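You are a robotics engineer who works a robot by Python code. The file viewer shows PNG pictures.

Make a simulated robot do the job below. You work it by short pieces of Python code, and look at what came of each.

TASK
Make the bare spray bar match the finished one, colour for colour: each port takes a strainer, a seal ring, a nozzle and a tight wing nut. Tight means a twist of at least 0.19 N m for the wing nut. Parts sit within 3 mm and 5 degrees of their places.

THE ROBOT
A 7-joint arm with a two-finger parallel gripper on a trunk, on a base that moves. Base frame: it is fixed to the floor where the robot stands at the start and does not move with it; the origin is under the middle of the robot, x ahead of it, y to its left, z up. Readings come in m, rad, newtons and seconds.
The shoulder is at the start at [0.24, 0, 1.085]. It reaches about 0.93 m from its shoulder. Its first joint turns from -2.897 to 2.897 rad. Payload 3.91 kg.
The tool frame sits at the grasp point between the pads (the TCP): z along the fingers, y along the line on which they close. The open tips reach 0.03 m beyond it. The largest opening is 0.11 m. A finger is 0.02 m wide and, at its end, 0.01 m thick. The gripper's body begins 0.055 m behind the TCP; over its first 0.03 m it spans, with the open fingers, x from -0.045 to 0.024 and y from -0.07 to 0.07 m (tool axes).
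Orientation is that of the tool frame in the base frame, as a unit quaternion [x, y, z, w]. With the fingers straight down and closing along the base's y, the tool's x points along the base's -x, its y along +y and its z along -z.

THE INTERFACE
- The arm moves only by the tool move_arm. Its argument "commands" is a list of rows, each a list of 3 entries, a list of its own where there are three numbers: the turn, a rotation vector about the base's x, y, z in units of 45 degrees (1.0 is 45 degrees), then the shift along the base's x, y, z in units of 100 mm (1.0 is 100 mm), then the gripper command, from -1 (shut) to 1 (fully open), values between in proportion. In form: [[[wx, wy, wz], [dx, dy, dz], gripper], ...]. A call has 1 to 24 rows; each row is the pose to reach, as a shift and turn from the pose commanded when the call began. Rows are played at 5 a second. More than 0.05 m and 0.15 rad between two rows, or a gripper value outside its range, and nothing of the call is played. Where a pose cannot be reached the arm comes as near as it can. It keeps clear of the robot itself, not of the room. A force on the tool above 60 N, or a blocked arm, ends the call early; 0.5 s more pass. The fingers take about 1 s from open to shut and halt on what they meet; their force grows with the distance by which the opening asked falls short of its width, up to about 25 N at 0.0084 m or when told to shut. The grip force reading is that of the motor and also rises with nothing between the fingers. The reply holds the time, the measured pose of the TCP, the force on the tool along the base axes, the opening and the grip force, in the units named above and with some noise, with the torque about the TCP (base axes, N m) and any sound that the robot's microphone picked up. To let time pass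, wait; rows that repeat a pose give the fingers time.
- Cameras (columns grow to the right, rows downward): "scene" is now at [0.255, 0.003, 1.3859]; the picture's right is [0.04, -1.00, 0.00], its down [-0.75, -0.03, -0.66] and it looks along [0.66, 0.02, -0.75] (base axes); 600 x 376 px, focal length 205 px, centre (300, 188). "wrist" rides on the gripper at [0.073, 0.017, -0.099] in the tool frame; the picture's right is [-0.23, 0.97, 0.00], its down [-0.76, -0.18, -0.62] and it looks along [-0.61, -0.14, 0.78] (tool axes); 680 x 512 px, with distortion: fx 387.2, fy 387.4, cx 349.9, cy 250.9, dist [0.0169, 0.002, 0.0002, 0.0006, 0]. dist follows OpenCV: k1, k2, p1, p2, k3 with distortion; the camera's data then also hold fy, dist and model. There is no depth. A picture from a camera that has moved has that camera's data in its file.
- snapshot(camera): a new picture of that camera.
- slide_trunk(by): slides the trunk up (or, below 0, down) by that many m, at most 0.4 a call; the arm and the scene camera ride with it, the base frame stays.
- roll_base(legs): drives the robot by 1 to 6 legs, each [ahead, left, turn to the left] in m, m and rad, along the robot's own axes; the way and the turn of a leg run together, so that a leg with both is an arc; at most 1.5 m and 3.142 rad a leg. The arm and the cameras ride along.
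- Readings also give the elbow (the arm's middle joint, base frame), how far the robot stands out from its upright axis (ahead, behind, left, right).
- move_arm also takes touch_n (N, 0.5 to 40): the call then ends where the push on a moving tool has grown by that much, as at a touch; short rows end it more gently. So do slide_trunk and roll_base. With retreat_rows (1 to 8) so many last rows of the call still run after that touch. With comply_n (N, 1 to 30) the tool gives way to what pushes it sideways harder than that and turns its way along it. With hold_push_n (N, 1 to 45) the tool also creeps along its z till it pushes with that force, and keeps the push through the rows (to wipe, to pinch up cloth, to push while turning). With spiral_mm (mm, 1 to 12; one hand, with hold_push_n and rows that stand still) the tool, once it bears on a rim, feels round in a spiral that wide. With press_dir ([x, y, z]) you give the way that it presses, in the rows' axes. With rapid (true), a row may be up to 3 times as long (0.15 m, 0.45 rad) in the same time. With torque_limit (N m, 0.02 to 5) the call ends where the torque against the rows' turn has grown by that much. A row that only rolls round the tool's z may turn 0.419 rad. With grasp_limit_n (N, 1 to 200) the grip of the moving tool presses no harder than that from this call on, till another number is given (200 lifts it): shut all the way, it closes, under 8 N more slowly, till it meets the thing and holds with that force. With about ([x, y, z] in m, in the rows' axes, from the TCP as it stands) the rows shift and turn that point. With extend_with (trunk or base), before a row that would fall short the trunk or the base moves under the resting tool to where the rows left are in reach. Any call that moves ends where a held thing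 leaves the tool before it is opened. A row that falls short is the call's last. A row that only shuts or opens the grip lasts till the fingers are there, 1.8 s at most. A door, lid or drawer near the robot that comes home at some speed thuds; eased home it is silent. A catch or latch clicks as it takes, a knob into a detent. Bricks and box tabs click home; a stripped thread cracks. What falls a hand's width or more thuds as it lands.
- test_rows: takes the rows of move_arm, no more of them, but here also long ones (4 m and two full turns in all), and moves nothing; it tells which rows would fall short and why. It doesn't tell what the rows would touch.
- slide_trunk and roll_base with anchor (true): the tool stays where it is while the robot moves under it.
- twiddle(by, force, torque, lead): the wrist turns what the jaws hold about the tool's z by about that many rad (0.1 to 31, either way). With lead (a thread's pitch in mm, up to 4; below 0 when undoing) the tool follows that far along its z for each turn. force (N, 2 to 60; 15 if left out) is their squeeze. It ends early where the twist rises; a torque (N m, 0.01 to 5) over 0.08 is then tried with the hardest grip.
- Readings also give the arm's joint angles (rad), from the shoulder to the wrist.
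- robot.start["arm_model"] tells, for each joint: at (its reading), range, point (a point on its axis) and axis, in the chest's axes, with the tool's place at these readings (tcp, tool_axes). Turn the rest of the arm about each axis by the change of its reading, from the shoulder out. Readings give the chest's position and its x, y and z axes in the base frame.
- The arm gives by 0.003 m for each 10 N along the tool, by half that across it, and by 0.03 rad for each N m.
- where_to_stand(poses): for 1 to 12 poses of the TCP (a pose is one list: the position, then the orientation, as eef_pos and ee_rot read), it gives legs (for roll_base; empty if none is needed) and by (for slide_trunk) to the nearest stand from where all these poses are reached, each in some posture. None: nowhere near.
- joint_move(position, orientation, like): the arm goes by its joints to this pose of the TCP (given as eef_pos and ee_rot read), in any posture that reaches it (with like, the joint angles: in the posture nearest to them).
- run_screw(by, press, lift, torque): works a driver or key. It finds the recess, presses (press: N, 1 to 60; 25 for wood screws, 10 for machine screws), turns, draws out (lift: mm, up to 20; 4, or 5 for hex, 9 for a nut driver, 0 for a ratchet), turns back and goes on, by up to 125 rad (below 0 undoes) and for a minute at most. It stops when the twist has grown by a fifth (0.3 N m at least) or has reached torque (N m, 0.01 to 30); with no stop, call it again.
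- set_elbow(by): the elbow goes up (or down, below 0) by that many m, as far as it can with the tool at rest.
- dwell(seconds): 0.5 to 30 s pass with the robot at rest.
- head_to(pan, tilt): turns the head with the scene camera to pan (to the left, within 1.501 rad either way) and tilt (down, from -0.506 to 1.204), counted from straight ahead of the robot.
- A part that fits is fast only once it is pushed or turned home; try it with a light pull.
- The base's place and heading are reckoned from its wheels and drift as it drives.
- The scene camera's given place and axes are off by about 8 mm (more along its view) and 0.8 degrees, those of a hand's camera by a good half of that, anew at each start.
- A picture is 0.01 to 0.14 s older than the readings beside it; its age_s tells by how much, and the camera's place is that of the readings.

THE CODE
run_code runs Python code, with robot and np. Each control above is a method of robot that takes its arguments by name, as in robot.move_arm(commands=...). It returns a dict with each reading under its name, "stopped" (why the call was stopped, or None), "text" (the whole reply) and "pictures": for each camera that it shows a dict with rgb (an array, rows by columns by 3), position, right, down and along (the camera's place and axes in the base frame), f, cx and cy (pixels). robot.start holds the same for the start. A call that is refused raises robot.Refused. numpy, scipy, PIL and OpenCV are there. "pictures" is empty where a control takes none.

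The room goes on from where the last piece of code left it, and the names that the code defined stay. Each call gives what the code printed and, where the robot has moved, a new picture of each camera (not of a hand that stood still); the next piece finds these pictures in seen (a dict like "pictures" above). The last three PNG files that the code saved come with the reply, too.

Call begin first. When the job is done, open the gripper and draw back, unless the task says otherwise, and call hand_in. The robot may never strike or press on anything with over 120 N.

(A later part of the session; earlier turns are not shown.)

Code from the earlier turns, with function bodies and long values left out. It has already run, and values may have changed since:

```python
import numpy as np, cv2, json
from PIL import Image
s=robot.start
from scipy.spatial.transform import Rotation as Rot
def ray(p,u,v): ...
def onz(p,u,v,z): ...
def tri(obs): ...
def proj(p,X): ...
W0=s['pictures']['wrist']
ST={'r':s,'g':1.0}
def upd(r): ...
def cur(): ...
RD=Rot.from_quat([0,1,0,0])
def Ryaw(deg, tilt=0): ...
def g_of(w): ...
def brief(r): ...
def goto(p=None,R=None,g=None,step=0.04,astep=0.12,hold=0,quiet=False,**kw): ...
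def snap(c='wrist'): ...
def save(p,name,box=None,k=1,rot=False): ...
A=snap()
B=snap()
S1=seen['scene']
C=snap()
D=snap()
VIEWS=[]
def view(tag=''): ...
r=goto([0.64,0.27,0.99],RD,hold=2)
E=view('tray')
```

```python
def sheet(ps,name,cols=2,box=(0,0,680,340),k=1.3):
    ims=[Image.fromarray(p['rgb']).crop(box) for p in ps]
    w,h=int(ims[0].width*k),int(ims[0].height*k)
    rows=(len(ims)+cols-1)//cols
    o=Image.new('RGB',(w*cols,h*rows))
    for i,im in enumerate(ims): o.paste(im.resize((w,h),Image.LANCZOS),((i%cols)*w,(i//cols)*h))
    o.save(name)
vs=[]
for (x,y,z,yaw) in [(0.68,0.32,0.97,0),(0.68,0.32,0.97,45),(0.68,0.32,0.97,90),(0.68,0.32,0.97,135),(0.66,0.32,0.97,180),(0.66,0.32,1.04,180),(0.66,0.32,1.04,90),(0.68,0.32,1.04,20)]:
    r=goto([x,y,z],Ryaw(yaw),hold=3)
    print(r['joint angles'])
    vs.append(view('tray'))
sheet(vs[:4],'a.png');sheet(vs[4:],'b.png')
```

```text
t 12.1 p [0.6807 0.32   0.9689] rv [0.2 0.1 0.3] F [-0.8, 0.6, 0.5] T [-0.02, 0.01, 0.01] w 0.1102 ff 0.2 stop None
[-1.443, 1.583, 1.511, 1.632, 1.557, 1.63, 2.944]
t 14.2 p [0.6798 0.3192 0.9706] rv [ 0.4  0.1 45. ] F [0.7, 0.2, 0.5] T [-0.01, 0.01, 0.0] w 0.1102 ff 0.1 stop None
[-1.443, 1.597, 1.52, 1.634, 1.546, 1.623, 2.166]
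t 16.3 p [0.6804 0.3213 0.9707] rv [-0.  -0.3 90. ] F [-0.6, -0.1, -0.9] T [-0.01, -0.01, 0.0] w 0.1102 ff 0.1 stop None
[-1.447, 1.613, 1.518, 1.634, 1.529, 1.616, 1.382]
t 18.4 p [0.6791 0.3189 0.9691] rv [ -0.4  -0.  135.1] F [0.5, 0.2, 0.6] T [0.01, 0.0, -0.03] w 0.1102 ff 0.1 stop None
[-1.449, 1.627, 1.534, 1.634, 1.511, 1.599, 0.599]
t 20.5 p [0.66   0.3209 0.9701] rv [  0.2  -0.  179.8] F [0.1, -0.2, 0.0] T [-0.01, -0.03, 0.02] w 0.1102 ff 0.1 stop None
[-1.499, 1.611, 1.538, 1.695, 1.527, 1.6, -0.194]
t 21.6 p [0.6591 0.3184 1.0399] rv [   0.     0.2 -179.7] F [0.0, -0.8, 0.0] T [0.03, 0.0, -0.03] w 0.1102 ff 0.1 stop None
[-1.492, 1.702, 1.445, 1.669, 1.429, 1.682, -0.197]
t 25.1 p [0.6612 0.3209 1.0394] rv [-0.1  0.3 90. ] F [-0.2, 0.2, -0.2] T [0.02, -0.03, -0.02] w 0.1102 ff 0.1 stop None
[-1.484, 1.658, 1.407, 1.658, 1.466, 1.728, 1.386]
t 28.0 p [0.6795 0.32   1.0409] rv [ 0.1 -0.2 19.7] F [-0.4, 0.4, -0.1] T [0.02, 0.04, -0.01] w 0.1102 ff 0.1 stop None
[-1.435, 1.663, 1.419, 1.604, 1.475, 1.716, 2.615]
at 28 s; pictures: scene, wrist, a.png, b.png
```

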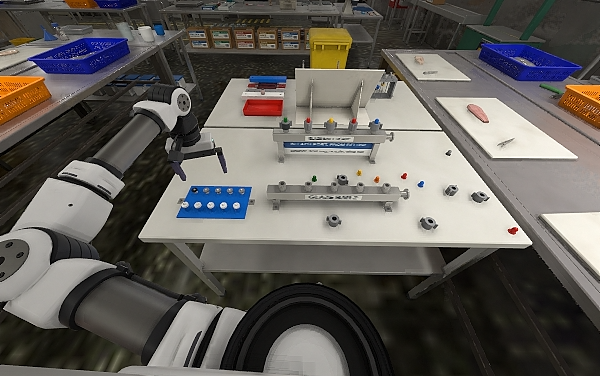

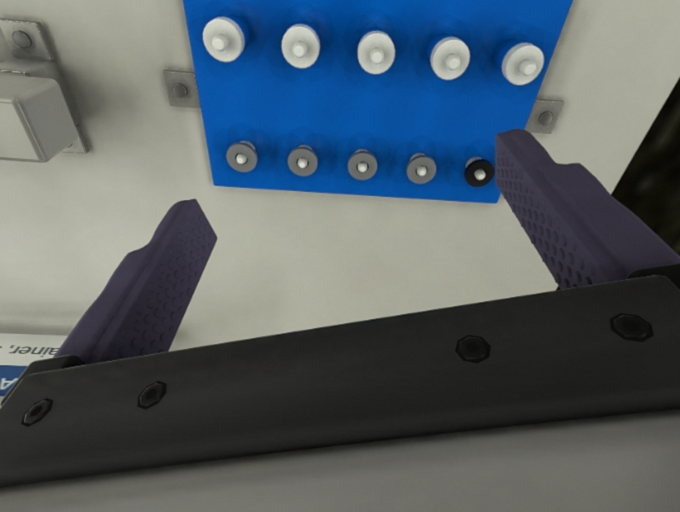

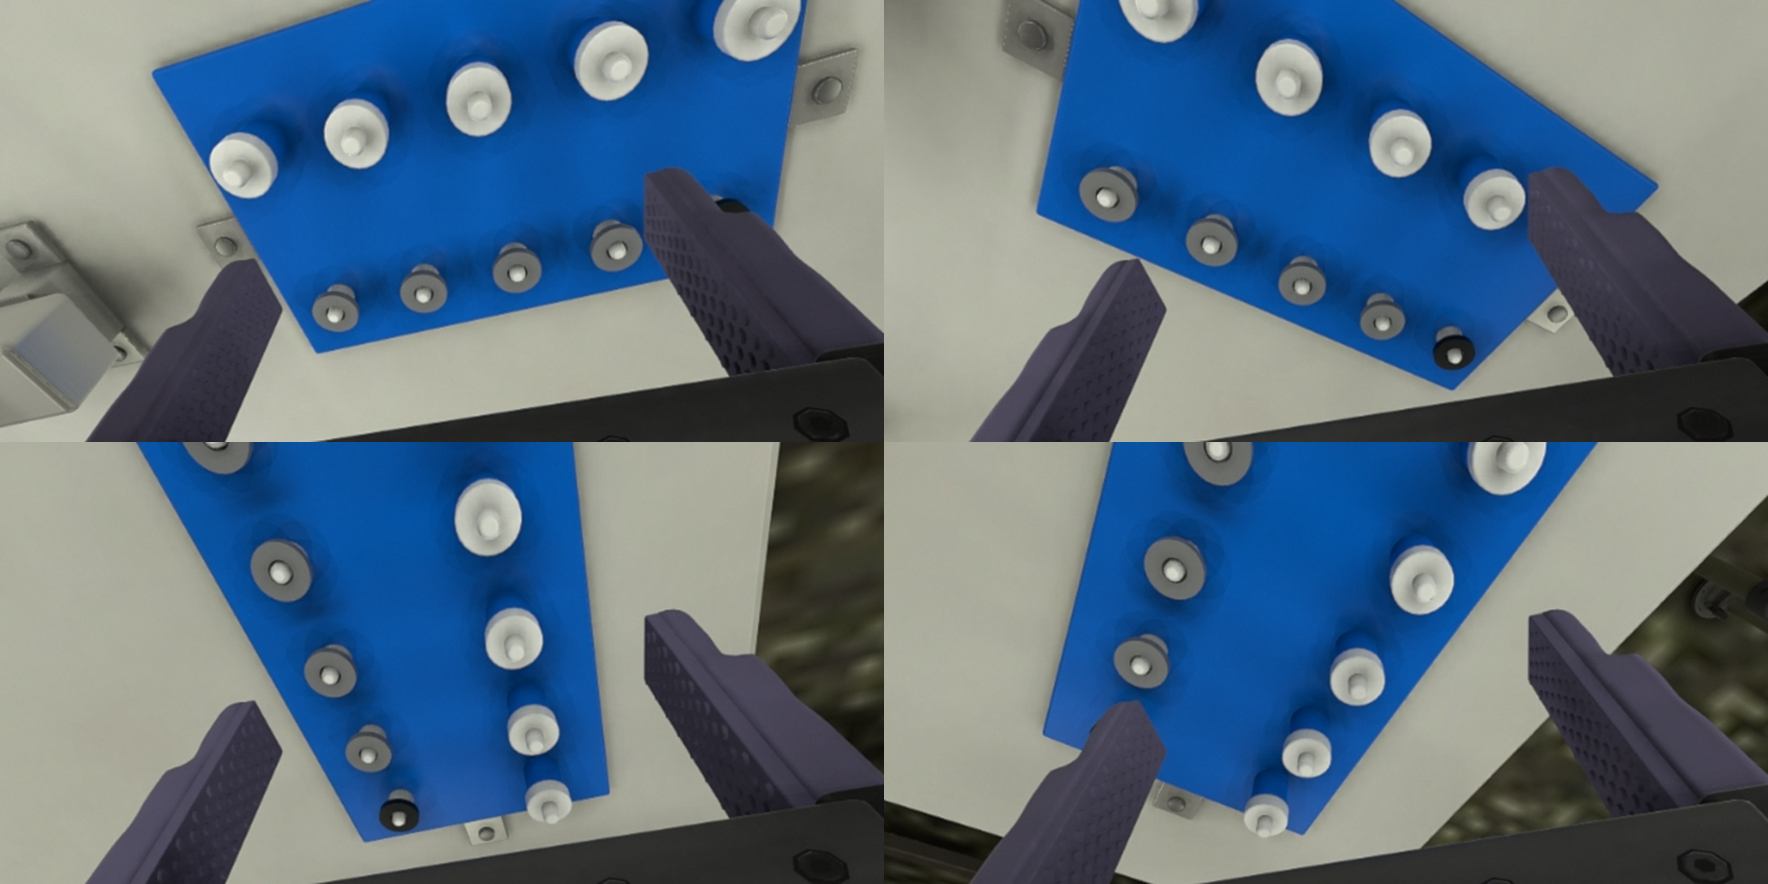

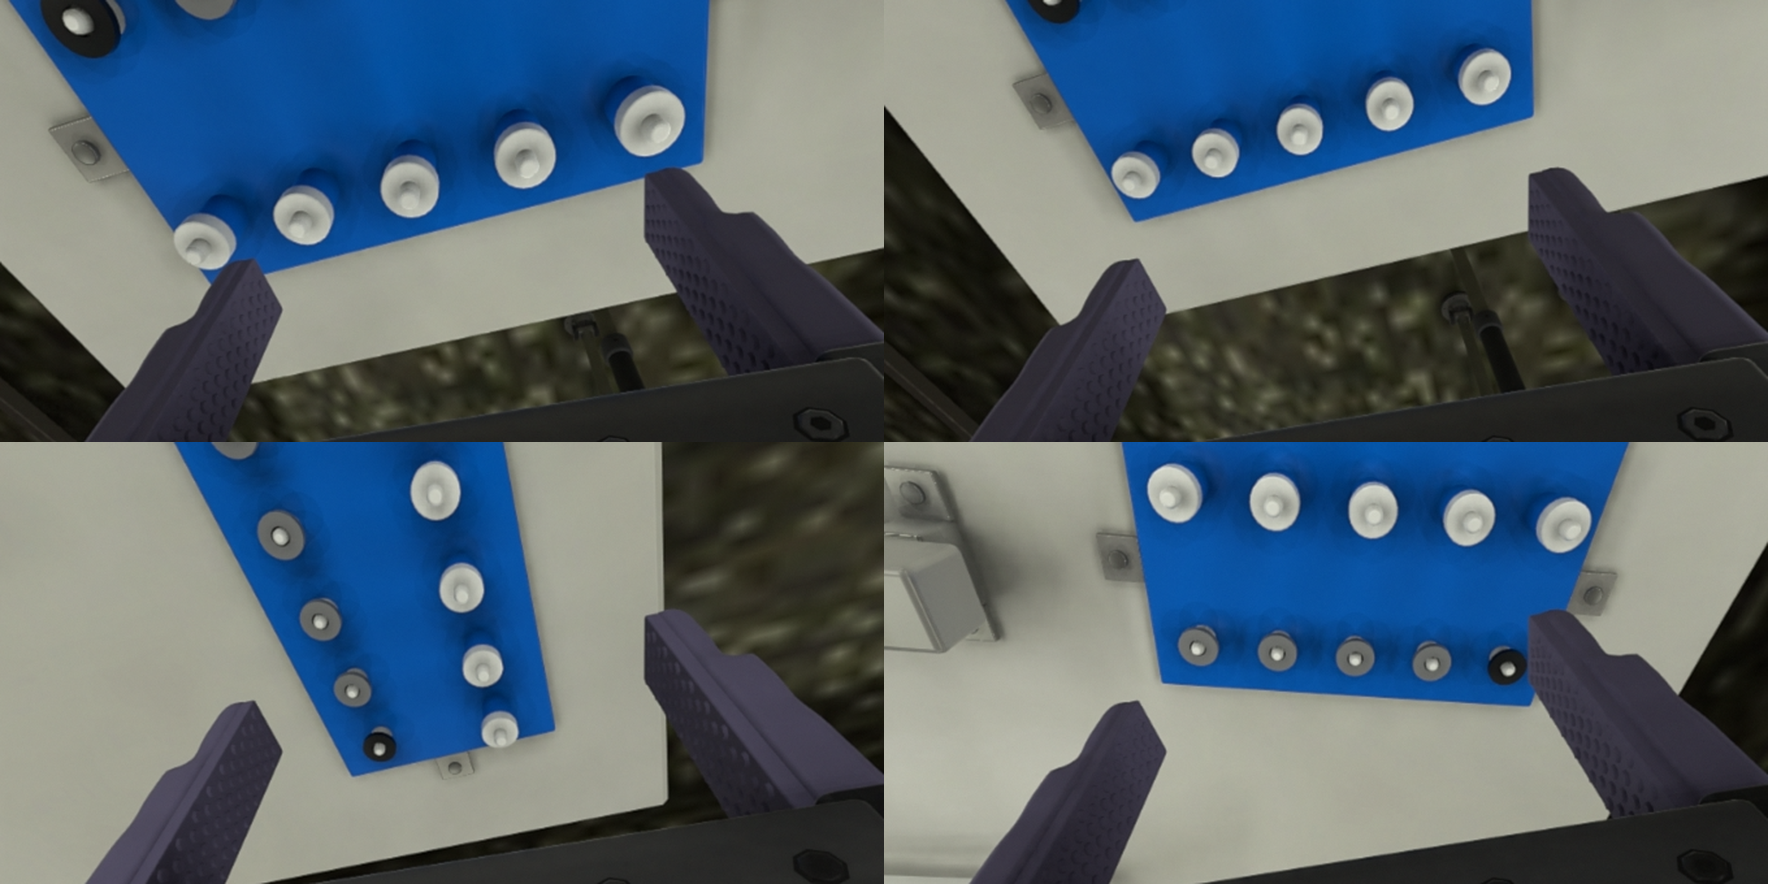

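```python
L=[]
for i in range(6):
    r=upd(robot.dwell(seconds=0.5)); p=snap()
    print(r['eef_pos'],r['ee_rot'],p['position'],p['along'],r['contact_force'],r['mean force'] if 'mean force' in r else '',r['torque'])
def camR(p): return np.stack([p['right'],p['down'],p['along']],1)
for p in vs:
    R=Rot.from_quat(p['q']); print(R.inv().apply(p['position']-p['eef']), (R.inv()*Rot.from_matrix(camR(p))).as_rotvec())
# clicks on the sheets (sheet px)
def sp(i,u,v): return ((u-884*(i%2))/1.3-0.1,(v-442*((i%4)//2))/1.3-0.1)
clicks={
'c_nr':[(0,153,72),(4,703,162),(5,1533,116)],
'c_fr':[(0,317,353),(1,1037,213),(7,1162,683)],
'c_fl':[(1,1453,390),(2,365,842),(3,1043,734),(6,352,776),(7,1531,706)],
'c_nl':[(1,1658,186),(2,609,794),(3,1303,835),(5,1136,222),(6,555,730)],
'p4':[(0,335,315),(1,1106,198),(7,1197,649)],
'p3':[(0,423,296),(1,1210,245),(7,1277,653)],
'p2':[(0,517,274),(1,1302,286),(2,280,573),(3,1173,571),(6,280,537),(7,1355,660)],
'p1':[(0,618,251),(1,1382,324),(2,329,677),(3,1140,666),(6,319,622),(7,1432,665)],
's0':[(0,769,23),(1,1499,212),(2,549,815),(3,1264,826),(4,195,254),(5,1130,182),(6,500,738),(7,1571,530)],
's2':[(0,479,106),(1,1287,84),(2,515,651),(3,1425,592),(4,410,196),(5,1299,135),(6,461,597),(7,1373,515)],
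's4':[(0,234,175),(4,659,130),(5,1490,82),(7,1169,498)],
}
for k,c in clicks.items():
    X,e=tri([(vs[i],*sp(i,u,v)) for i,u,v in c]); print(k,X,np.array(e)*1000)
```

```text
[0.6795, 0.3201, 1.0409] [-0.172, 0.985, -0.001, 0.001] [0.6045 0.3117 1.1366] [ 0.6223  0.0727 -0.7793] [0.7, -0.3, -0.2] [0.1, -0.11, 0.02] [-0.01, 0.0, 0.04]
[0.6795, 0.3201, 1.0409] [-0.172, 0.985, -0.001, 0.001] [0.6045 0.3117 1.1367] [ 0.6223  0.0729 -0.7793] [0.0, 0.1, 1.5] [0.01, 0.1, -0.31] [-0.02, -0.01, -0.01]
[0.6795, 0.3201, 1.0409] [-0.172, 0.985, -0.001, 0.001] [0.6045 0.3117 1.1367] [ 0.6223  0.0729 -0.7793] [0.1, 0.1, -0.4] [-0.04, -0.19, -0.27] [0.03, 0.0, 0.02]
[0.6795, 0.3201, 1.0409] [-0.172, 0.985, -0.001, 0.001] [0.6045 0.3117 1.1367] [ 0.6223  0.0728 -0.7793] [-0.5, -0.3, 0.6] [-0.18, -0.13, -0.07] [-0.01, 0.04, 0.01]
[0.6795, 0.3201, 1.0409] [-0.172, 0.985, -0.001, 0.001] [0.6045 0.3117 1.1367] [ 0.6223  0.0729 -0.7793] [-0.3, 0.3, 0.4] [0.08, 0.01, 0.1] [0.01, 0.0, 0.01]
[0.6795, 0.3201, 1.0409] [-0.172, 0.985, -0.001, 0.001] [0.6045 0.3117 1.1367] [ 0.6223  0.0728 -0.7793] [0.3, -0.2, 0.7] [0.05, 0.04, -0.27] [0.0, 0.01, -0.02]
[ 0.0747  0.017  -0.0974] [-0.4779 -0.6018  1.7234]
[ 0.074   0.0171 -0.0984] [-0.4768 -0.6045  1.7257]
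[ 0.0743  0.0176 -0.0969] [-0.4768 -0.6015  1.7232]
[ 0.0736  0.0168 -0.0974] [-0.4793 -0.6036  1.7267]
[ 0.0726  0.017  -0.098 ] [-0.4782 -0.5997  1.7223]
[ 0.0743  0.0181 -0.0976] [-0.4789 -0.6014  1.7244]
[ 0.0755  0.0177 -0.0975] [-0.4797 -0.6042  1.7282]
[ 0.073   0.0177 -0.0961] [-0.4765 -0.6045  1.7213]
c_nr [0.6259 0.213  0.8451] [3.1712 1.4584 2.3243]
c_fr [0.7805 0.2148 0.8451] [1.6637 2.3941 0.952 ]
c_fl [0.77   0.4593 0.8498] [1.0816 1.2543 3.1199 2.6839 3.3145]
c_nl [0.6199 0.4556 0.8481] [2.1893 0.458  2.5227 2.1981 3.1863]
p4 [0.745  0.2431 0.8622] [1.5378 2.3171 1.0061]
p3 [0.7418 0.2901 0.8639] [1.0007 2.3751 1.414 ]
p2 [0.7425 0.3227 0.8631] [14.7622 13.6876 28.6024 18.6167 31.6982 14.5037]
p1 [0.741  0.3697 0.8625] [15.1243 13.1347 26.5012 17.3232 31.4504 13.7677]
s0 [0.6562 0.4185 0.8896] [ 7.8921 36.2658  3.814   5.3321  9.2686  8.4807  1.6754  6.1707]
s2 [0.6588 0.3225 0.8932] [13.2275 36.2687  9.2767 30.9094 14.8306 14.393   8.322  10.7751]
s4 [0.6602 0.2435 0.8839] [3.0221 2.4745 2.534  1.991 ]
at 31 s; pictures: scene, wrist
```

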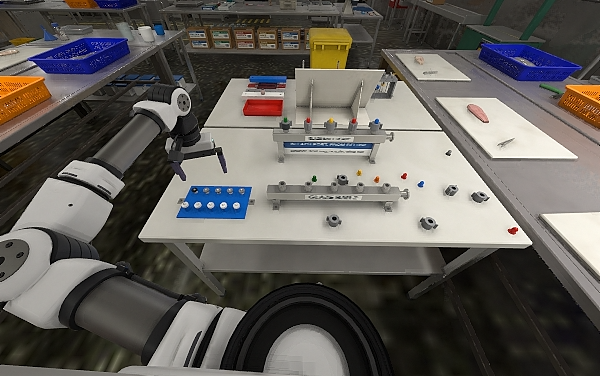

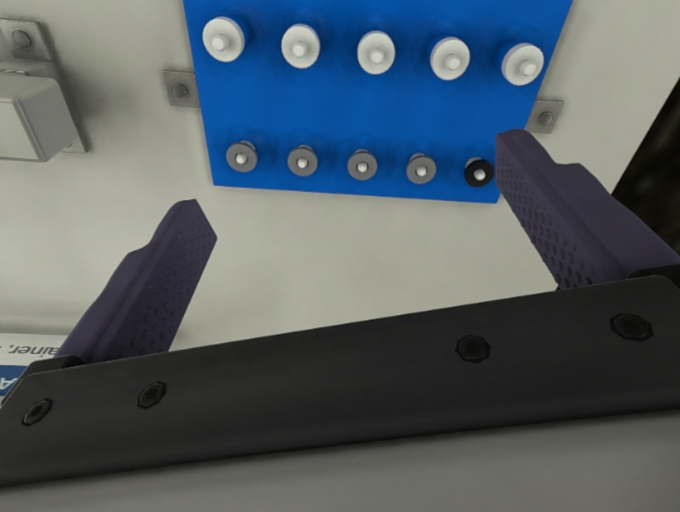

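```python
from scipy.optimize import least_squares
clicks.update({
'p0':[(1,1454,356),(2,399,819),(4,76,21),(6,379,749),(7,1507,669)],
'p1':[(0,618,251),(1,1382,324),(2,368,756),(6,352,692),(7,1432,665)],
'p2':[(0,517,274),(1,1302,286),(2,329,677),(3,1140,666),(6,319,622),(7,1355,660)],
'p3':[(0,423,296),(1,1210,245),(2,280,573),(3,1173,571),(6,280,537),(7,1277,653)],
's0':[(0,769,23),(2,549,815),(3,1264,826),(4,195,254),(5,1130,182),(6,500,738),(7,1571,530)],
's1':[(0,619,67),(1,1499,212),(2,535,742),(3,1305,763),(4,299,226),(5,1212,160),(6,483,675),(7,1473,523)],
's2':[(0,479,106),(1,1402,153),(2,515,651),(3,1357,689),(4,410,196),(5,1299,135),(6,461,597),(7,1373,515)],
's3':[(0,351,144),(1,1287,84),(2,489,525),(3,1425,592),(4,529,166),(5,1391,109),(6,435,495),(7,1272,507)],
's4':[(0,234,175),(3,1516,458),(4,659,130),(5,1490,82),(7,1169,498)]})
R_tc0=Rot.from_rotvec(np.mean([(Rot.from_quat(p['q']).inv()*Rot.from_matrix(camR(p))).as_rotvec() for p in vs],0))
t_tc0=np.mean([Rot.from_quat(p['q']).inv().apply(p['position']-p['eef']) for p in vs],0)
print(t_tc0, Rot.from_quat(s['ee_rot']).inv().apply(W0['position']-np.array(s['eef_pos'])))
def corr(p,c,mode='cam'):
    if mode=='cam': R=Rot.from_matrix(camR(p)); o=np.array(p['position'])
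    else: Rt=Rot.from_quat(p['q']); R=Rt*R_tc0; o=p['eef']+Rt.apply(t_tc0)
    q=dict(p); q['position']=o+R.apply(c[:3]); M=(R*Rot.from_rotvec(c[3:6])).as_matrix()
    q['right'],q['down'],q['along']=M[:,0],M[:,1],M[:,2]; return q
keys=list(clicks)
X0=np.array([tri([(vs[i],*sp(i,u,v)) for i,u,v in clicks[k]])[0] for k in keys])
for mode in('cam','eef'):
    def res(x):
        cs=[corr(p,x[:6],mode) for p in vs];X=x[6:].reshape(-1,3)
        return np.concatenate([proj(cs[i],X[j])[0]-sp(i,u,v) for j,k in enumerate(keys) for i,u,v in clicks[k]])
    o=least_squares(res,np.r_[np.zeros(6),X0.ravel()],x_scale=0.001)
    print(mode,'rms',np.sqrt(np.mean(o.fun**2)),o.x[:6],R_tc0.apply(o.x[:3]))
    for k,X in zip(keys,o.x[6:].reshape(-1,3)):print(k,X)
    if mode=='cam': o_cam=o
    else: o_eef=o
```

```text
[ 0.074   0.0174 -0.0974] [ 0.0751  0.0172 -0.0988]
cam rms 7.4195292616530395 [-0.0151 -0.125   0.1469 -0.0321  0.1809 -0.2423] [ 0.0095 -0.0132  0.1928]
c_nr [0.6595 0.2039 0.6534]
c_fr [0.8133 0.2541 0.6485]
c_fl [0.7201 0.4851 0.6599]
c_nl [0.5756 0.4337 0.658 ]
p4 [0.7686 0.2713 0.6647]
p3 [0.7323 0.3175 0.6987]
p2 [0.7195 0.3581 0.6963]
p1 [0.7132 0.4049 0.674 ]
s0 [0.6189 0.4196 0.6926]
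s2 [0.65   0.3318 0.6896]
s4 [0.6832 0.2408 0.6898]
p0 [0.6983 0.4477 0.6743]
s1 [0.6342 0.3765 0.6904]
s3 [0.666  0.2865 0.6896]
eef rms 7.216859122220644 [-0.0153 -0.2223  0.2689 -0.0314  0.175  -0.2297] [ 0.0096 -0.0134  0.3488]
c_nr [0.6581 0.2049 0.4972]
c_fr [0.8086 0.2535 0.4952]
c_fl [0.7236 0.4886 0.4998]
c_nl [0.5757 0.4381 0.4984]
p4 [0.7652 0.271  0.511 ]
p3 [0.7338 0.3176 0.5402]
p2 [0.7212 0.3587 0.538 ]
p1 [0.7149 0.4054 0.5171]
s0 [0.6207 0.4218 0.5352]
s2 [0.6505 0.333  0.5318]
s4 [0.6826 0.2402 0.5313]
p0 [0.7006 0.4495 0.5159]
s1 [0.6351 0.3782 0.5327]
s3 [0.6659 0.2872 0.5317]
at 31 s; pictures: none, as the robot has not moved
```

```python
for mode in('cam','eef'):
    def res(x):
        cs=[corr(p,x[:6],mode) for p in vs];X=x[6:].reshape(-1,3)
        return np.concatenate([proj(cs[i],X[j])[0]-sp(i,u,v) for j,k in enumerate(keys) for i,u,v in clicks[k]]+[x[:3]/0.005,x[3:6]/0.01])
    o=least_squares(res,np.r_[np.zeros(6),X0.ravel()],x_scale=0.001,loss='cauchy',f_scale=1.5)
    f=o.fun[:-6].reshape(-1,2);lab=[(k,i) for k in keys for i,u,v in clicks[k]]
    n=np.linalg.norm(f,axis=1)
    print([(l,round(a,1)) for l,a in zip(lab,n) if a>4])
    print(mode,'rms',np.sqrt(np.mean(f[n<4]**2)),o.x[:6],R_tc0.apply(o.x[:3]))
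    for k,X in zip(keys,o.x[6:].reshape(-1,3)):print(k,X)
    if mode=='cam': o_cam=o
    else: o_eef=o
```

```text
[(('p3', 3), np.float64(100.1)), (('p2', 3), np.float64(77.5)), (('s1', 0), np.float64(4.1))]
cam rms 1.0650918936225953 [-0.0025  0.     -0.     -0.0093  0.0491 -0.0602] [ 0.0006 -0.0024 -0.    ]
c_nr [0.635  0.2122 0.8525]
c_fr [0.7898 0.2265 0.8468]
c_fl [0.7555 0.466  0.8552]
c_nl [0.6085 0.4468 0.8568]
p4 [0.7517 0.2521 0.8641]
p3 [0.7413 0.2993 0.8709]
p2 [0.7366 0.3445 0.8703]
p1 [0.7309 0.3894 0.8715]
s0 [0.6453 0.4243 0.8903]
s2 [0.6559 0.3346 0.8909]
s4 [0.6657 0.2448 0.8895]
p0 [0.7245 0.4319 0.8743]
s1 [0.6506 0.3795 0.8909]
s3 [0.6606 0.2896 0.8906]
[(('p3', 3), np.float64(99.6)), (('p2', 3), np.float64(78.0)), (('s2', 2), np.float64(4.3))]
eef rms 1.03516211984697 [ 0.0014  0.      0.0007 -0.0073  0.0097 -0.0069] [-0.0008  0.0012  0.0005]
c_nr [0.6284 0.2149 0.8517]
c_fr [0.7804 0.2207 0.849 ]
c_fl [0.7658 0.4617 0.8524]
c_nl [0.6171 0.4516 0.855 ]
p4 [0.745  0.2481 0.8658]
p3 [0.7401 0.295  0.8704]
p2 [0.7388 0.3404 0.8686]
p1 [0.7361 0.386  0.8693]
s0 [0.6525 0.4266 0.8887]
s2 [0.657  0.3362 0.8882]
s4 [0.6613 0.2453 0.8885]
p0 [0.7334 0.4305 0.8701]
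s1 [0.6549 0.3818 0.8883]
s3 [0.6593 0.2906 0.8895]
at 31 s; pictures: none, as the robot has not moved
```

```python
for k,(a,b) in {'p1':(1140,666),'p2':(1173,571)}.items():
    clicks[k]=[c for c in clicks[k] if c[0]!=3]+[(3,a,b)]
clicks['p3']=[c for c in clicks['p3'] if c[0]!=3]
ST['cp'],ST['cR']=cur()
def sync():
    ST['cp'],ST['cR']=cur()
def goto(p=None,R=None,g=None,step=0.04,astep=0.12,hold=0,quiet=False,**kw):
    p0,R0=ST['cp'],ST['cR']
    if p is None:p=p0
    if R is None:R=R0
    p=np.array(p,float)
    if g is not None: ST['g']=g
    d=p-p0; w=(R*R0.inv()).as_rotvec()
    n=int(max(1,np.ceil(np.linalg.norm(d)/step-1e-6),np.ceil(np.linalg.norm(w)/astep-1e-6)))
    if n+hold>24:
        f=(22-min(hold,4))/n
        r=goto(p0+d*f,Rot.from_rotvec(w*f)*R0,None,step*1.001,astep*1.001,quiet=True,**kw)
        if r['stopped']: brief(r); return r
        return goto(p,R,None,step,astep,hold,quiet,**kw)
    rows=[[list(w*(i/n)/(np.pi/4)),list(d*(i/n)*10),ST['g']] for i in range(1,n+1)]
    rows+=[rows[-1]]*hold
    r=upd(robot.move_arm(commands=rows,**kw))
    ST['cp'],ST['cR']=p,R
    pm,Rm=cur()
    if r['stopped'] or np.linalg.norm(pm-p)>0.006 or (Rm*R.inv()).magnitude()>0.04:
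        if not r['stopped']: print('!! off target',pm-p,(Rm*R.inv()).as_rotvec(degrees=True), r['text'][:300])
        sync()
    if not quiet: brief(r)
    return r
_view=view
def view(tag=''):
    p=_view(tag); p['cp']=ST['cp'].copy(); p['cR']=ST['cR']; return p
P0=ST['cp'].copy();R0=ST['cR']
ref=view();T=[ref]
def shift(a,b,box=(200,10,540,200)):
    x0,y0,x1,y1=box
    f=lambda p:cv2.GaussianBlur(p['rgb'][y0:y1,x0:x1,0].astype(np.float32),(0,0),1.0)
    M=np.eye(2,3,dtype=np.float32)
    _,M=cv2.findTransformECC(f(a),f(b),M,cv2.MOTION_TRANSLATION)
    return M[:,2]
Xc=np.array([0.70,0.335,0.88])
for d in [(0.03,0,0),(-0.03,0,0),(0,0.03,0),(0,-0.03,0),(0,0,0.03),(0,0,-0.03),(0.03,0,0),(0.03,0,0)]:
    goto(P0+d,R0,quiet=True); goto(P0,R0,hold=3,quiet=True); v=view();T.append(v)
    print(d,'deef',(v['eef']-P0)*1000,'dcam',(v['position']-ref['position'])*1000,'img',shift(ref,v),'pred cam',(proj(v,Xc)-proj(ref,Xc))[0].round(2),'pred eef',(proj(corr(v,np.zeros(6),'eef'),Xc)-proj(corr(ref,np.zeros(6),'eef'),Xc))[0].round(2))
```

```text
(0.03, 0, 0) deef [ 0.4 -0.1 -1.1] dcam [ 0.1  0.  -0.3] img [0.0003 0.0542] pred cam [0.07 0.09] pred eef [0.29 0.05]
(-0.03, 0, 0) deef [ 0.4 -1.  -1.1] dcam [ 1.2 -0.8  2.5] img [ 1.0866 -0.9352] pred cam [ 0.79 -2.71] pred eef [1.2  0.17]
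(0, 0.03, 0) deef [ 1.1 -0.4 -0.8] dcam [-0.5 -0.9  1.9] img [-0.0215 -0.114 ] pred cam [0.91 0.18] pred eef [ 0.45 -1.11]
(0, -0.03, 0) deef [ 0.5  0.  -2.3] dcam [-0.3 -0.9  1.5] img [1.071  0.9657] pred cam [ 1.66 -0.53] pred eef [-0.18  0.53]
(0, 0, 0.03) deef [ 1.1 -0.5 -0.4] dcam [ 1.4 -0.9  1.7] img [ 0.5767 -0.962 ] pred cam [ 1.46 -2.18] pred eef [ 0.58 -1.31]
(0, 0, -0.03) deef [-0.5 -0.1  0.5] dcam [-1.8 -1.4  1.5] img [0.9475 0.3341] pred cam [1.9  2.37] pred eef [-0.4   0.44]
(0.03, 0, 0) deef [-0.9 -0.9  1. ] dcam [ 0.  -0.8  2.1] img [ 1.307  -1.6339] pred cam [-0.2  -1.39] pred eef [0.64 0.37]
(0.03, 0, 0) deef [ 1.2 -1.2  0.5] dcam [ 0.8 -1.   1.2] img [ 1.4184 -1.3056] pred cam [ 0.92 -1.74] pred eef [ 1.56 -2.33]
at 43 s; pictures: scene, wrist
```

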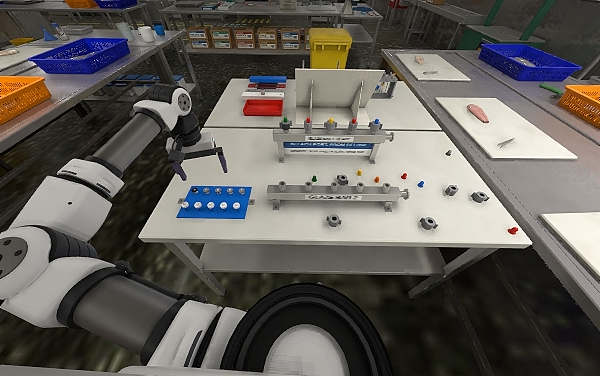

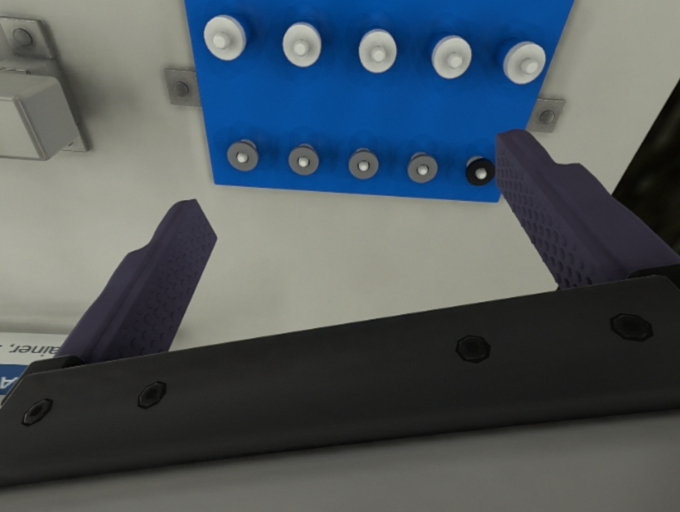

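```python
def Rgen(yaw,ty=0,tx=0): return Ryaw(yaw)*Rot.from_euler('yx',[ty,tx],degrees=True)
vs2=[]
for (x,y,z,yaw,ty,tx) in [(0.72,0.40,1.0,20,15,0),(0.62,0.28,1.0,20,-15,0),(0.70,0.27,1.0,30,0,15),(0.69,0.39,1.0,30,0,-15),(0.69,0.28,1.0,90,-12,0),(0.70,0.36,1.0,90,20,0),(0.74,0.31,1.0,100,0,15),(0.65,0.31,1.0,100,0,-15),(0.70,0.34,0.98,190,0,0),(0.70,0.38,1.0,250,0,0),(0.70,0.38,0.97,280,0,0)]:
    R=Rgen(yaw,ty,tx)
    r=goto([x,y,z],R,hold=3)
    vs2.append(view('tray'))
print(r['joint angles'])
sheet(vs2[:6],'a.png',3,k=0.9);sheet(vs2[6:],'b.png',3,k=0.9)
```

```text
t 44.7 p [0.7204 0.3982 0.9997] rv [-2.4 14.5 19.7] F [-0.3, -0.8, -0.2] T [-0.01, -0.03, 0.02] w 0.1102 ff 0.1 stop None
t 46.3 p [0.6199 0.2794 0.9999] rv [  2.9 -15.1  20.1] F [-0.1, 0.1, 0.9] T [-0.02, 0.03, 0.0] w 0.1102 ff 0.0 stop None
t 47.8 p [0.7008 0.2689 0.9992] rv [-14.5  -3.8  29.8] F [0.4, 0.1, -0.1] T [0.0, 0.01, 0.0] w 0.1102 ff 0.0 stop None
t 49.5 p [0.6903 0.3895 1.0013] rv [15.1  4.  29.8] F [-0.6, -0.1, 0.0] T [0.03, -0.02, 0.0] w 0.1102 ff 0.0 stop None
t 52.0 p [0.6914 0.2793 0.9999] rv [ 9.6 -9.3 89.6] F [-0.1, 0.8, 0.1] T [0.03, -0.01, 0.01] w 0.1102 ff 0.0 stop None
t 53.7 p [0.7011 0.3603 0.9993] rv [-15.6  15.6  88.8] F [-0.6, 0.1, -0.4] T [0.02, -0.01, 0.01] w 0.1102 ff 0.0 stop None
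t 55.4 p [0.7402 0.3104 0.9997] rv [-11.  -13.2  99.4] F [-0.1, -0.1, -0.3] T [0.0, 0.01, -0.03] w 0.1102 ff 0.0 stop None
t 57.1 p [0.651  0.3096 0.999 ] rv [11.3 13.2 99.3] F [-0.9, -0.1, 0.1] T [0.0, -0.01, 0.0] w 0.1102 ff 0.2 stop None
t 60.6 p [0.6997 0.3401 0.9802] rv [   0.     0.2 -170. ] F [1.0, -1.7, 0.5] T [0.01, 0.0, -0.04] w 0.1102 ff 0.1 stop None
t 63.1 p [0.7003 0.3801 0.9996] rv [  -0.3   -0.3 -109.8] F [0.5, 0.8, 0.4] T [-0.02, -0.01, 0.0] w 0.1102 ff 0.1 stop None
t 64.8 p [0.7003 0.3798 0.9681] rv [ -0.1  -0.4 -80. ] F [-0.6, -0.9, -0.5] T [0.02, 0.0, 0.04] w 0.1102 ff 0.1 stop None
[-1.358, 1.82, 1.841, 1.395, 1.267, 1.356, -1.712]
at 65 s; pictures: scene, wrist, a.png, b.png
```

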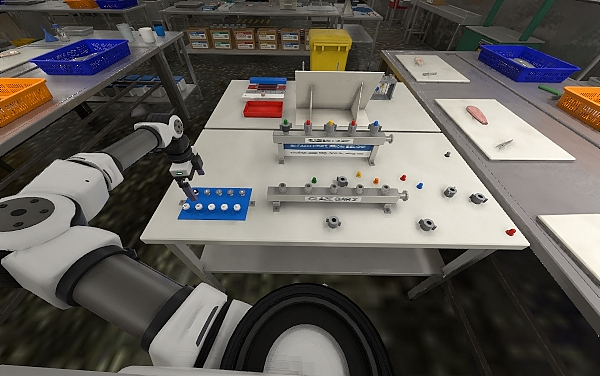

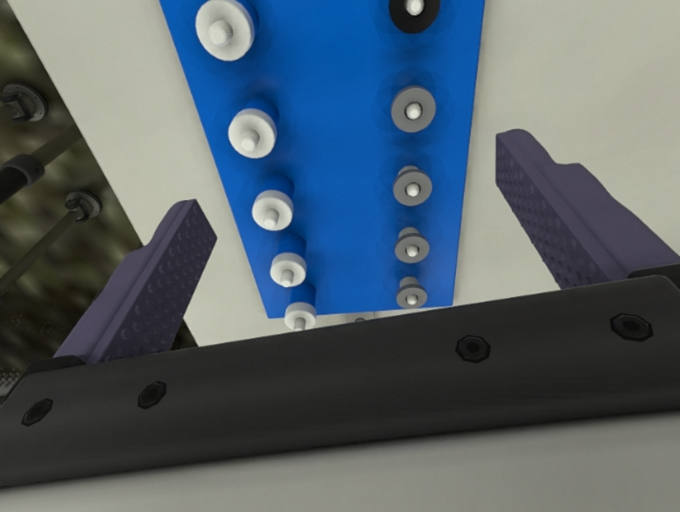

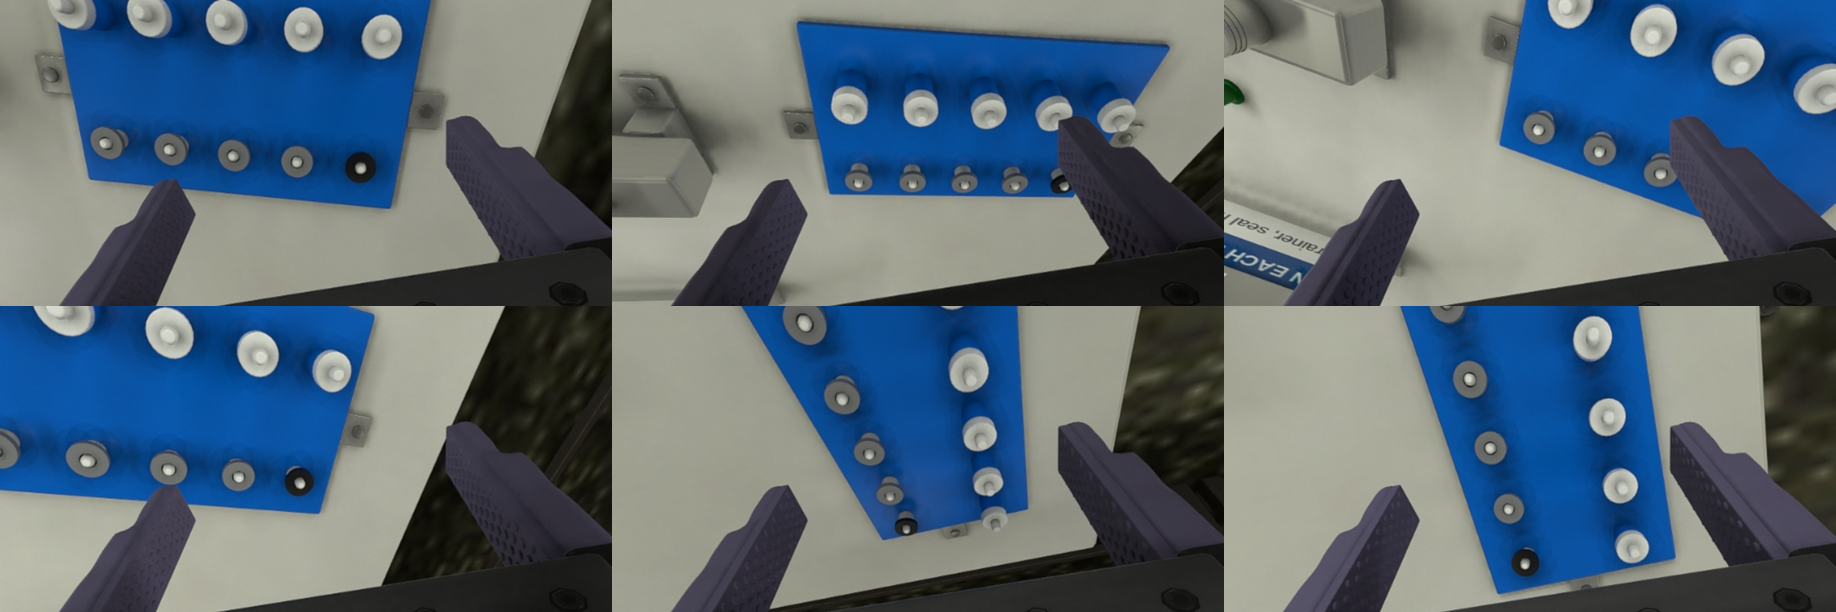

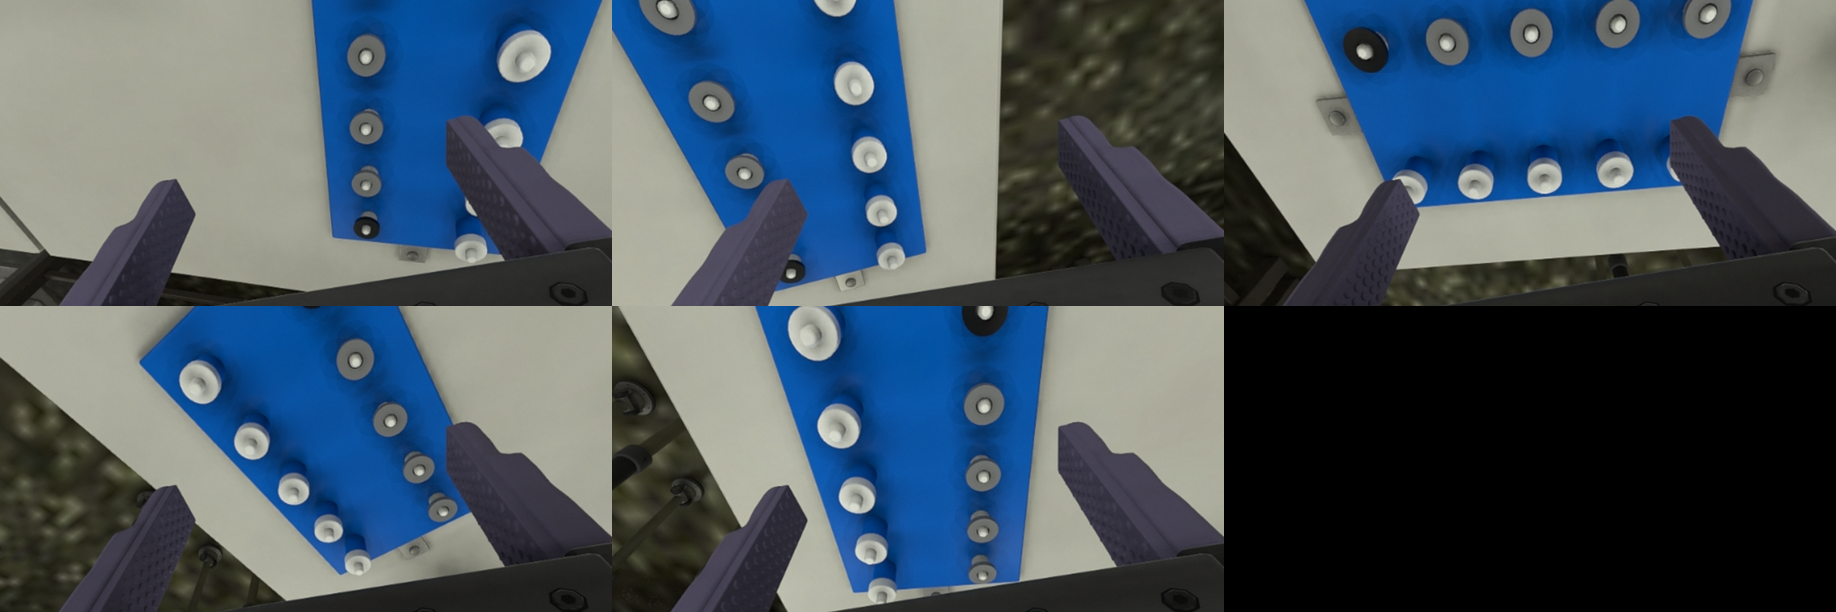

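```python
from scipy.ndimage import map_coordinates, gaussian_filter1d
AV=[p for p in VIEWS]
R_tc0=Rot.concatenate([Rot.from_quat(p['q']).inv()*Rot.from_matrix(camR(p)) for p in AV]).mean()
t_tc0=np.mean([Rot.from_quat(p['q']).inv().apply(p['position']-p['eef']) for p in AV],0)
print(t_tc0,R_tc0.as_matrix().T)
def toolpose(p):
    R1=Rot.from_quat(p['q']);R2=Rot.from_matrix(camR(p))*R_tc0.inv()
    R=Rot.concatenate([R1,R2]).mean()
    return 0.5*(p['eef']+np.array(p['position'])-R.apply(t_tc0)),R
for p in AV:
    if 'cp' in p:
        R2=Rot.from_matrix(camR(p))*R_tc0.inv()
        print(((p['eef']-p['cp'])*1000).round(1),((p['position']-R2.apply(t_tc0)-p['cp'])*1000).round(1),(Rot.from_quat(p['q'])*p['cR'].inv()).as_rotvec(degrees=True).round(2),(R2*p['cR'].inv()).as_rotvec(degrees=True).round(2))
CAL=np.zeros(6)
def mkcam(p,tp,tR,cal=None):
    cal=CAL if cal is None else cal
    q={k:p[k] for k in('rgb','f','fy','cx','cy','dist')}
    M=(tR*Rot.from_rotvec(cal[3:6])*R_tc0).as_matrix()
    q['position']=tp+tR.apply(t_tc0+cal[:3]);q['right'],q['down'],q['along']=M[:,0],M[:,1],M[:,2]
    return q
# mask of gripper (open)
st=np.stack([p['rgb'].astype(np.float32) for p in AV])
mx=st.max(0).max(2)
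GM=(mx<135).astype(np.uint8); GM[330:]=1
GM=cv2.dilate(cv2.morphologyEx(GM,cv2.MORPH_OPEN,np.ones((5,5))),np.ones((9,9)))
Image.fromarray(GM*255).save('a.png')
save(vs[2],'b.png',(170,20,430,220),6)
```

```text
[ 0.0735  0.0172 -0.0977] [[-0.2271  0.9739 -0.0001]
 [-0.7614 -0.1776 -0.6235]
 [-0.6072 -0.1416  0.7818]]
[0. 0. 0.] [ 0.4  0.4 -1.6] [0. 0. 0.] [ 0.09 -0.1   0.03]
[ 0.4 -0.1 -1.1] [ 0.4  0.4 -1.9] [0. 0. 0.] [ 0.08 -0.09  0.03]
[ 0.4 -1.  -1.1] [ 1.5 -0.4  0.9] [ 0.11  0.02 -0.11] [ 0.21 -0.04 -0.11]
[ 1.1 -0.4 -0.8] [-0.2 -0.5  0.3] [ 0.11  0.02 -0.11] [ 0.13 -0.05 -0.02]
[ 0.5  0.  -2.3] [ 0.1 -0.7 -0. ] [ 0.11  0.02 -0.11] [ 0.06 -0.14 -0.06]
[ 1.1 -0.5 -0.4] [ 1.6 -0.6  0. ] [ 0.11  0.02 -0.11] [ 0.12 -0.01 -0.06]
[-0.5 -0.1  0.5] [-1.5 -1.2 -0.1] [ 0.11  0.02 -0.11] [ 0.07 -0.05 -0.04]
[-0.9 -0.9  1. ] [ 0.4 -0.1  0.6] [ 0.13 -0.09 -0.11] [ 0.29 -0.12  0.01]
[ 1.2 -1.2  0.5] [ 1.2 -0.5 -0.3] [ 0.13 -0.09 -0.11] [ 0.21 -0.1  -0.03]
[ 0.4 -1.8 -0.3] [ 0.8 -0.4 -1.1] [ 0.22 -0.26 -0.16] [ 0.27 -0.24 -0.08]
[-0.1 -0.6 -0.1] [ 0.3 -0.5 -0. ] [ 0.28 -0.24  0.24] [ 0.19 -0.31  0.12]
[ 0.8 -1.1 -0.8] [ 0.5 -1.4 -0.2] [ 0.1   0.11 -0.08] [-0.05  0.11 -0.13]
[ 0.3 -0.5  1.3] [ 1.1 -0.8  0.9] [ 0.43  0.15 -0.06] [ 0.32  0.24 -0.19]
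[ 1.4 -0.7 -0.1] [ 0.4  0.7 -1. ] [0.02 0.16 0.02] [0.01 0.17 0.15]
[ 1.1  0.3 -0.7] [ 0.9  0.3 -1.6] [ 0.13 -0.04 -0.24] [ 0.09 -0.   -0.16]
[ 0.2  0.4 -0.3] [ 1.4 -0.   0.2] [ 0.07 -0.08  0.07] [-0.01 -0.11 -0.08]
[ 1.  -0.4 -1. ] [0.6 1.1 0.2] [ 0.06  0.26 -0.03] [0.02 0.18 0.  ]
[-0.3  0.1  0.2] [-1.2 -0.2 -0.2] [ 0.11  0.01 -0.02] [ 0.12  0.19 -0.09]
[ 0.3  0.1 -0.4] [-0.6 -0.9  0.3] [-0.32  0.06  0.21] [-0.34 -0.06  0.1 ]
[ 0.3 -0.2 -1.9] [-1.4  0.3 -0.9] [-0.31 -0.19 -0.02] [-0.19 -0.06  0.02]
at 65 s; pictures: a.png, b.png
```

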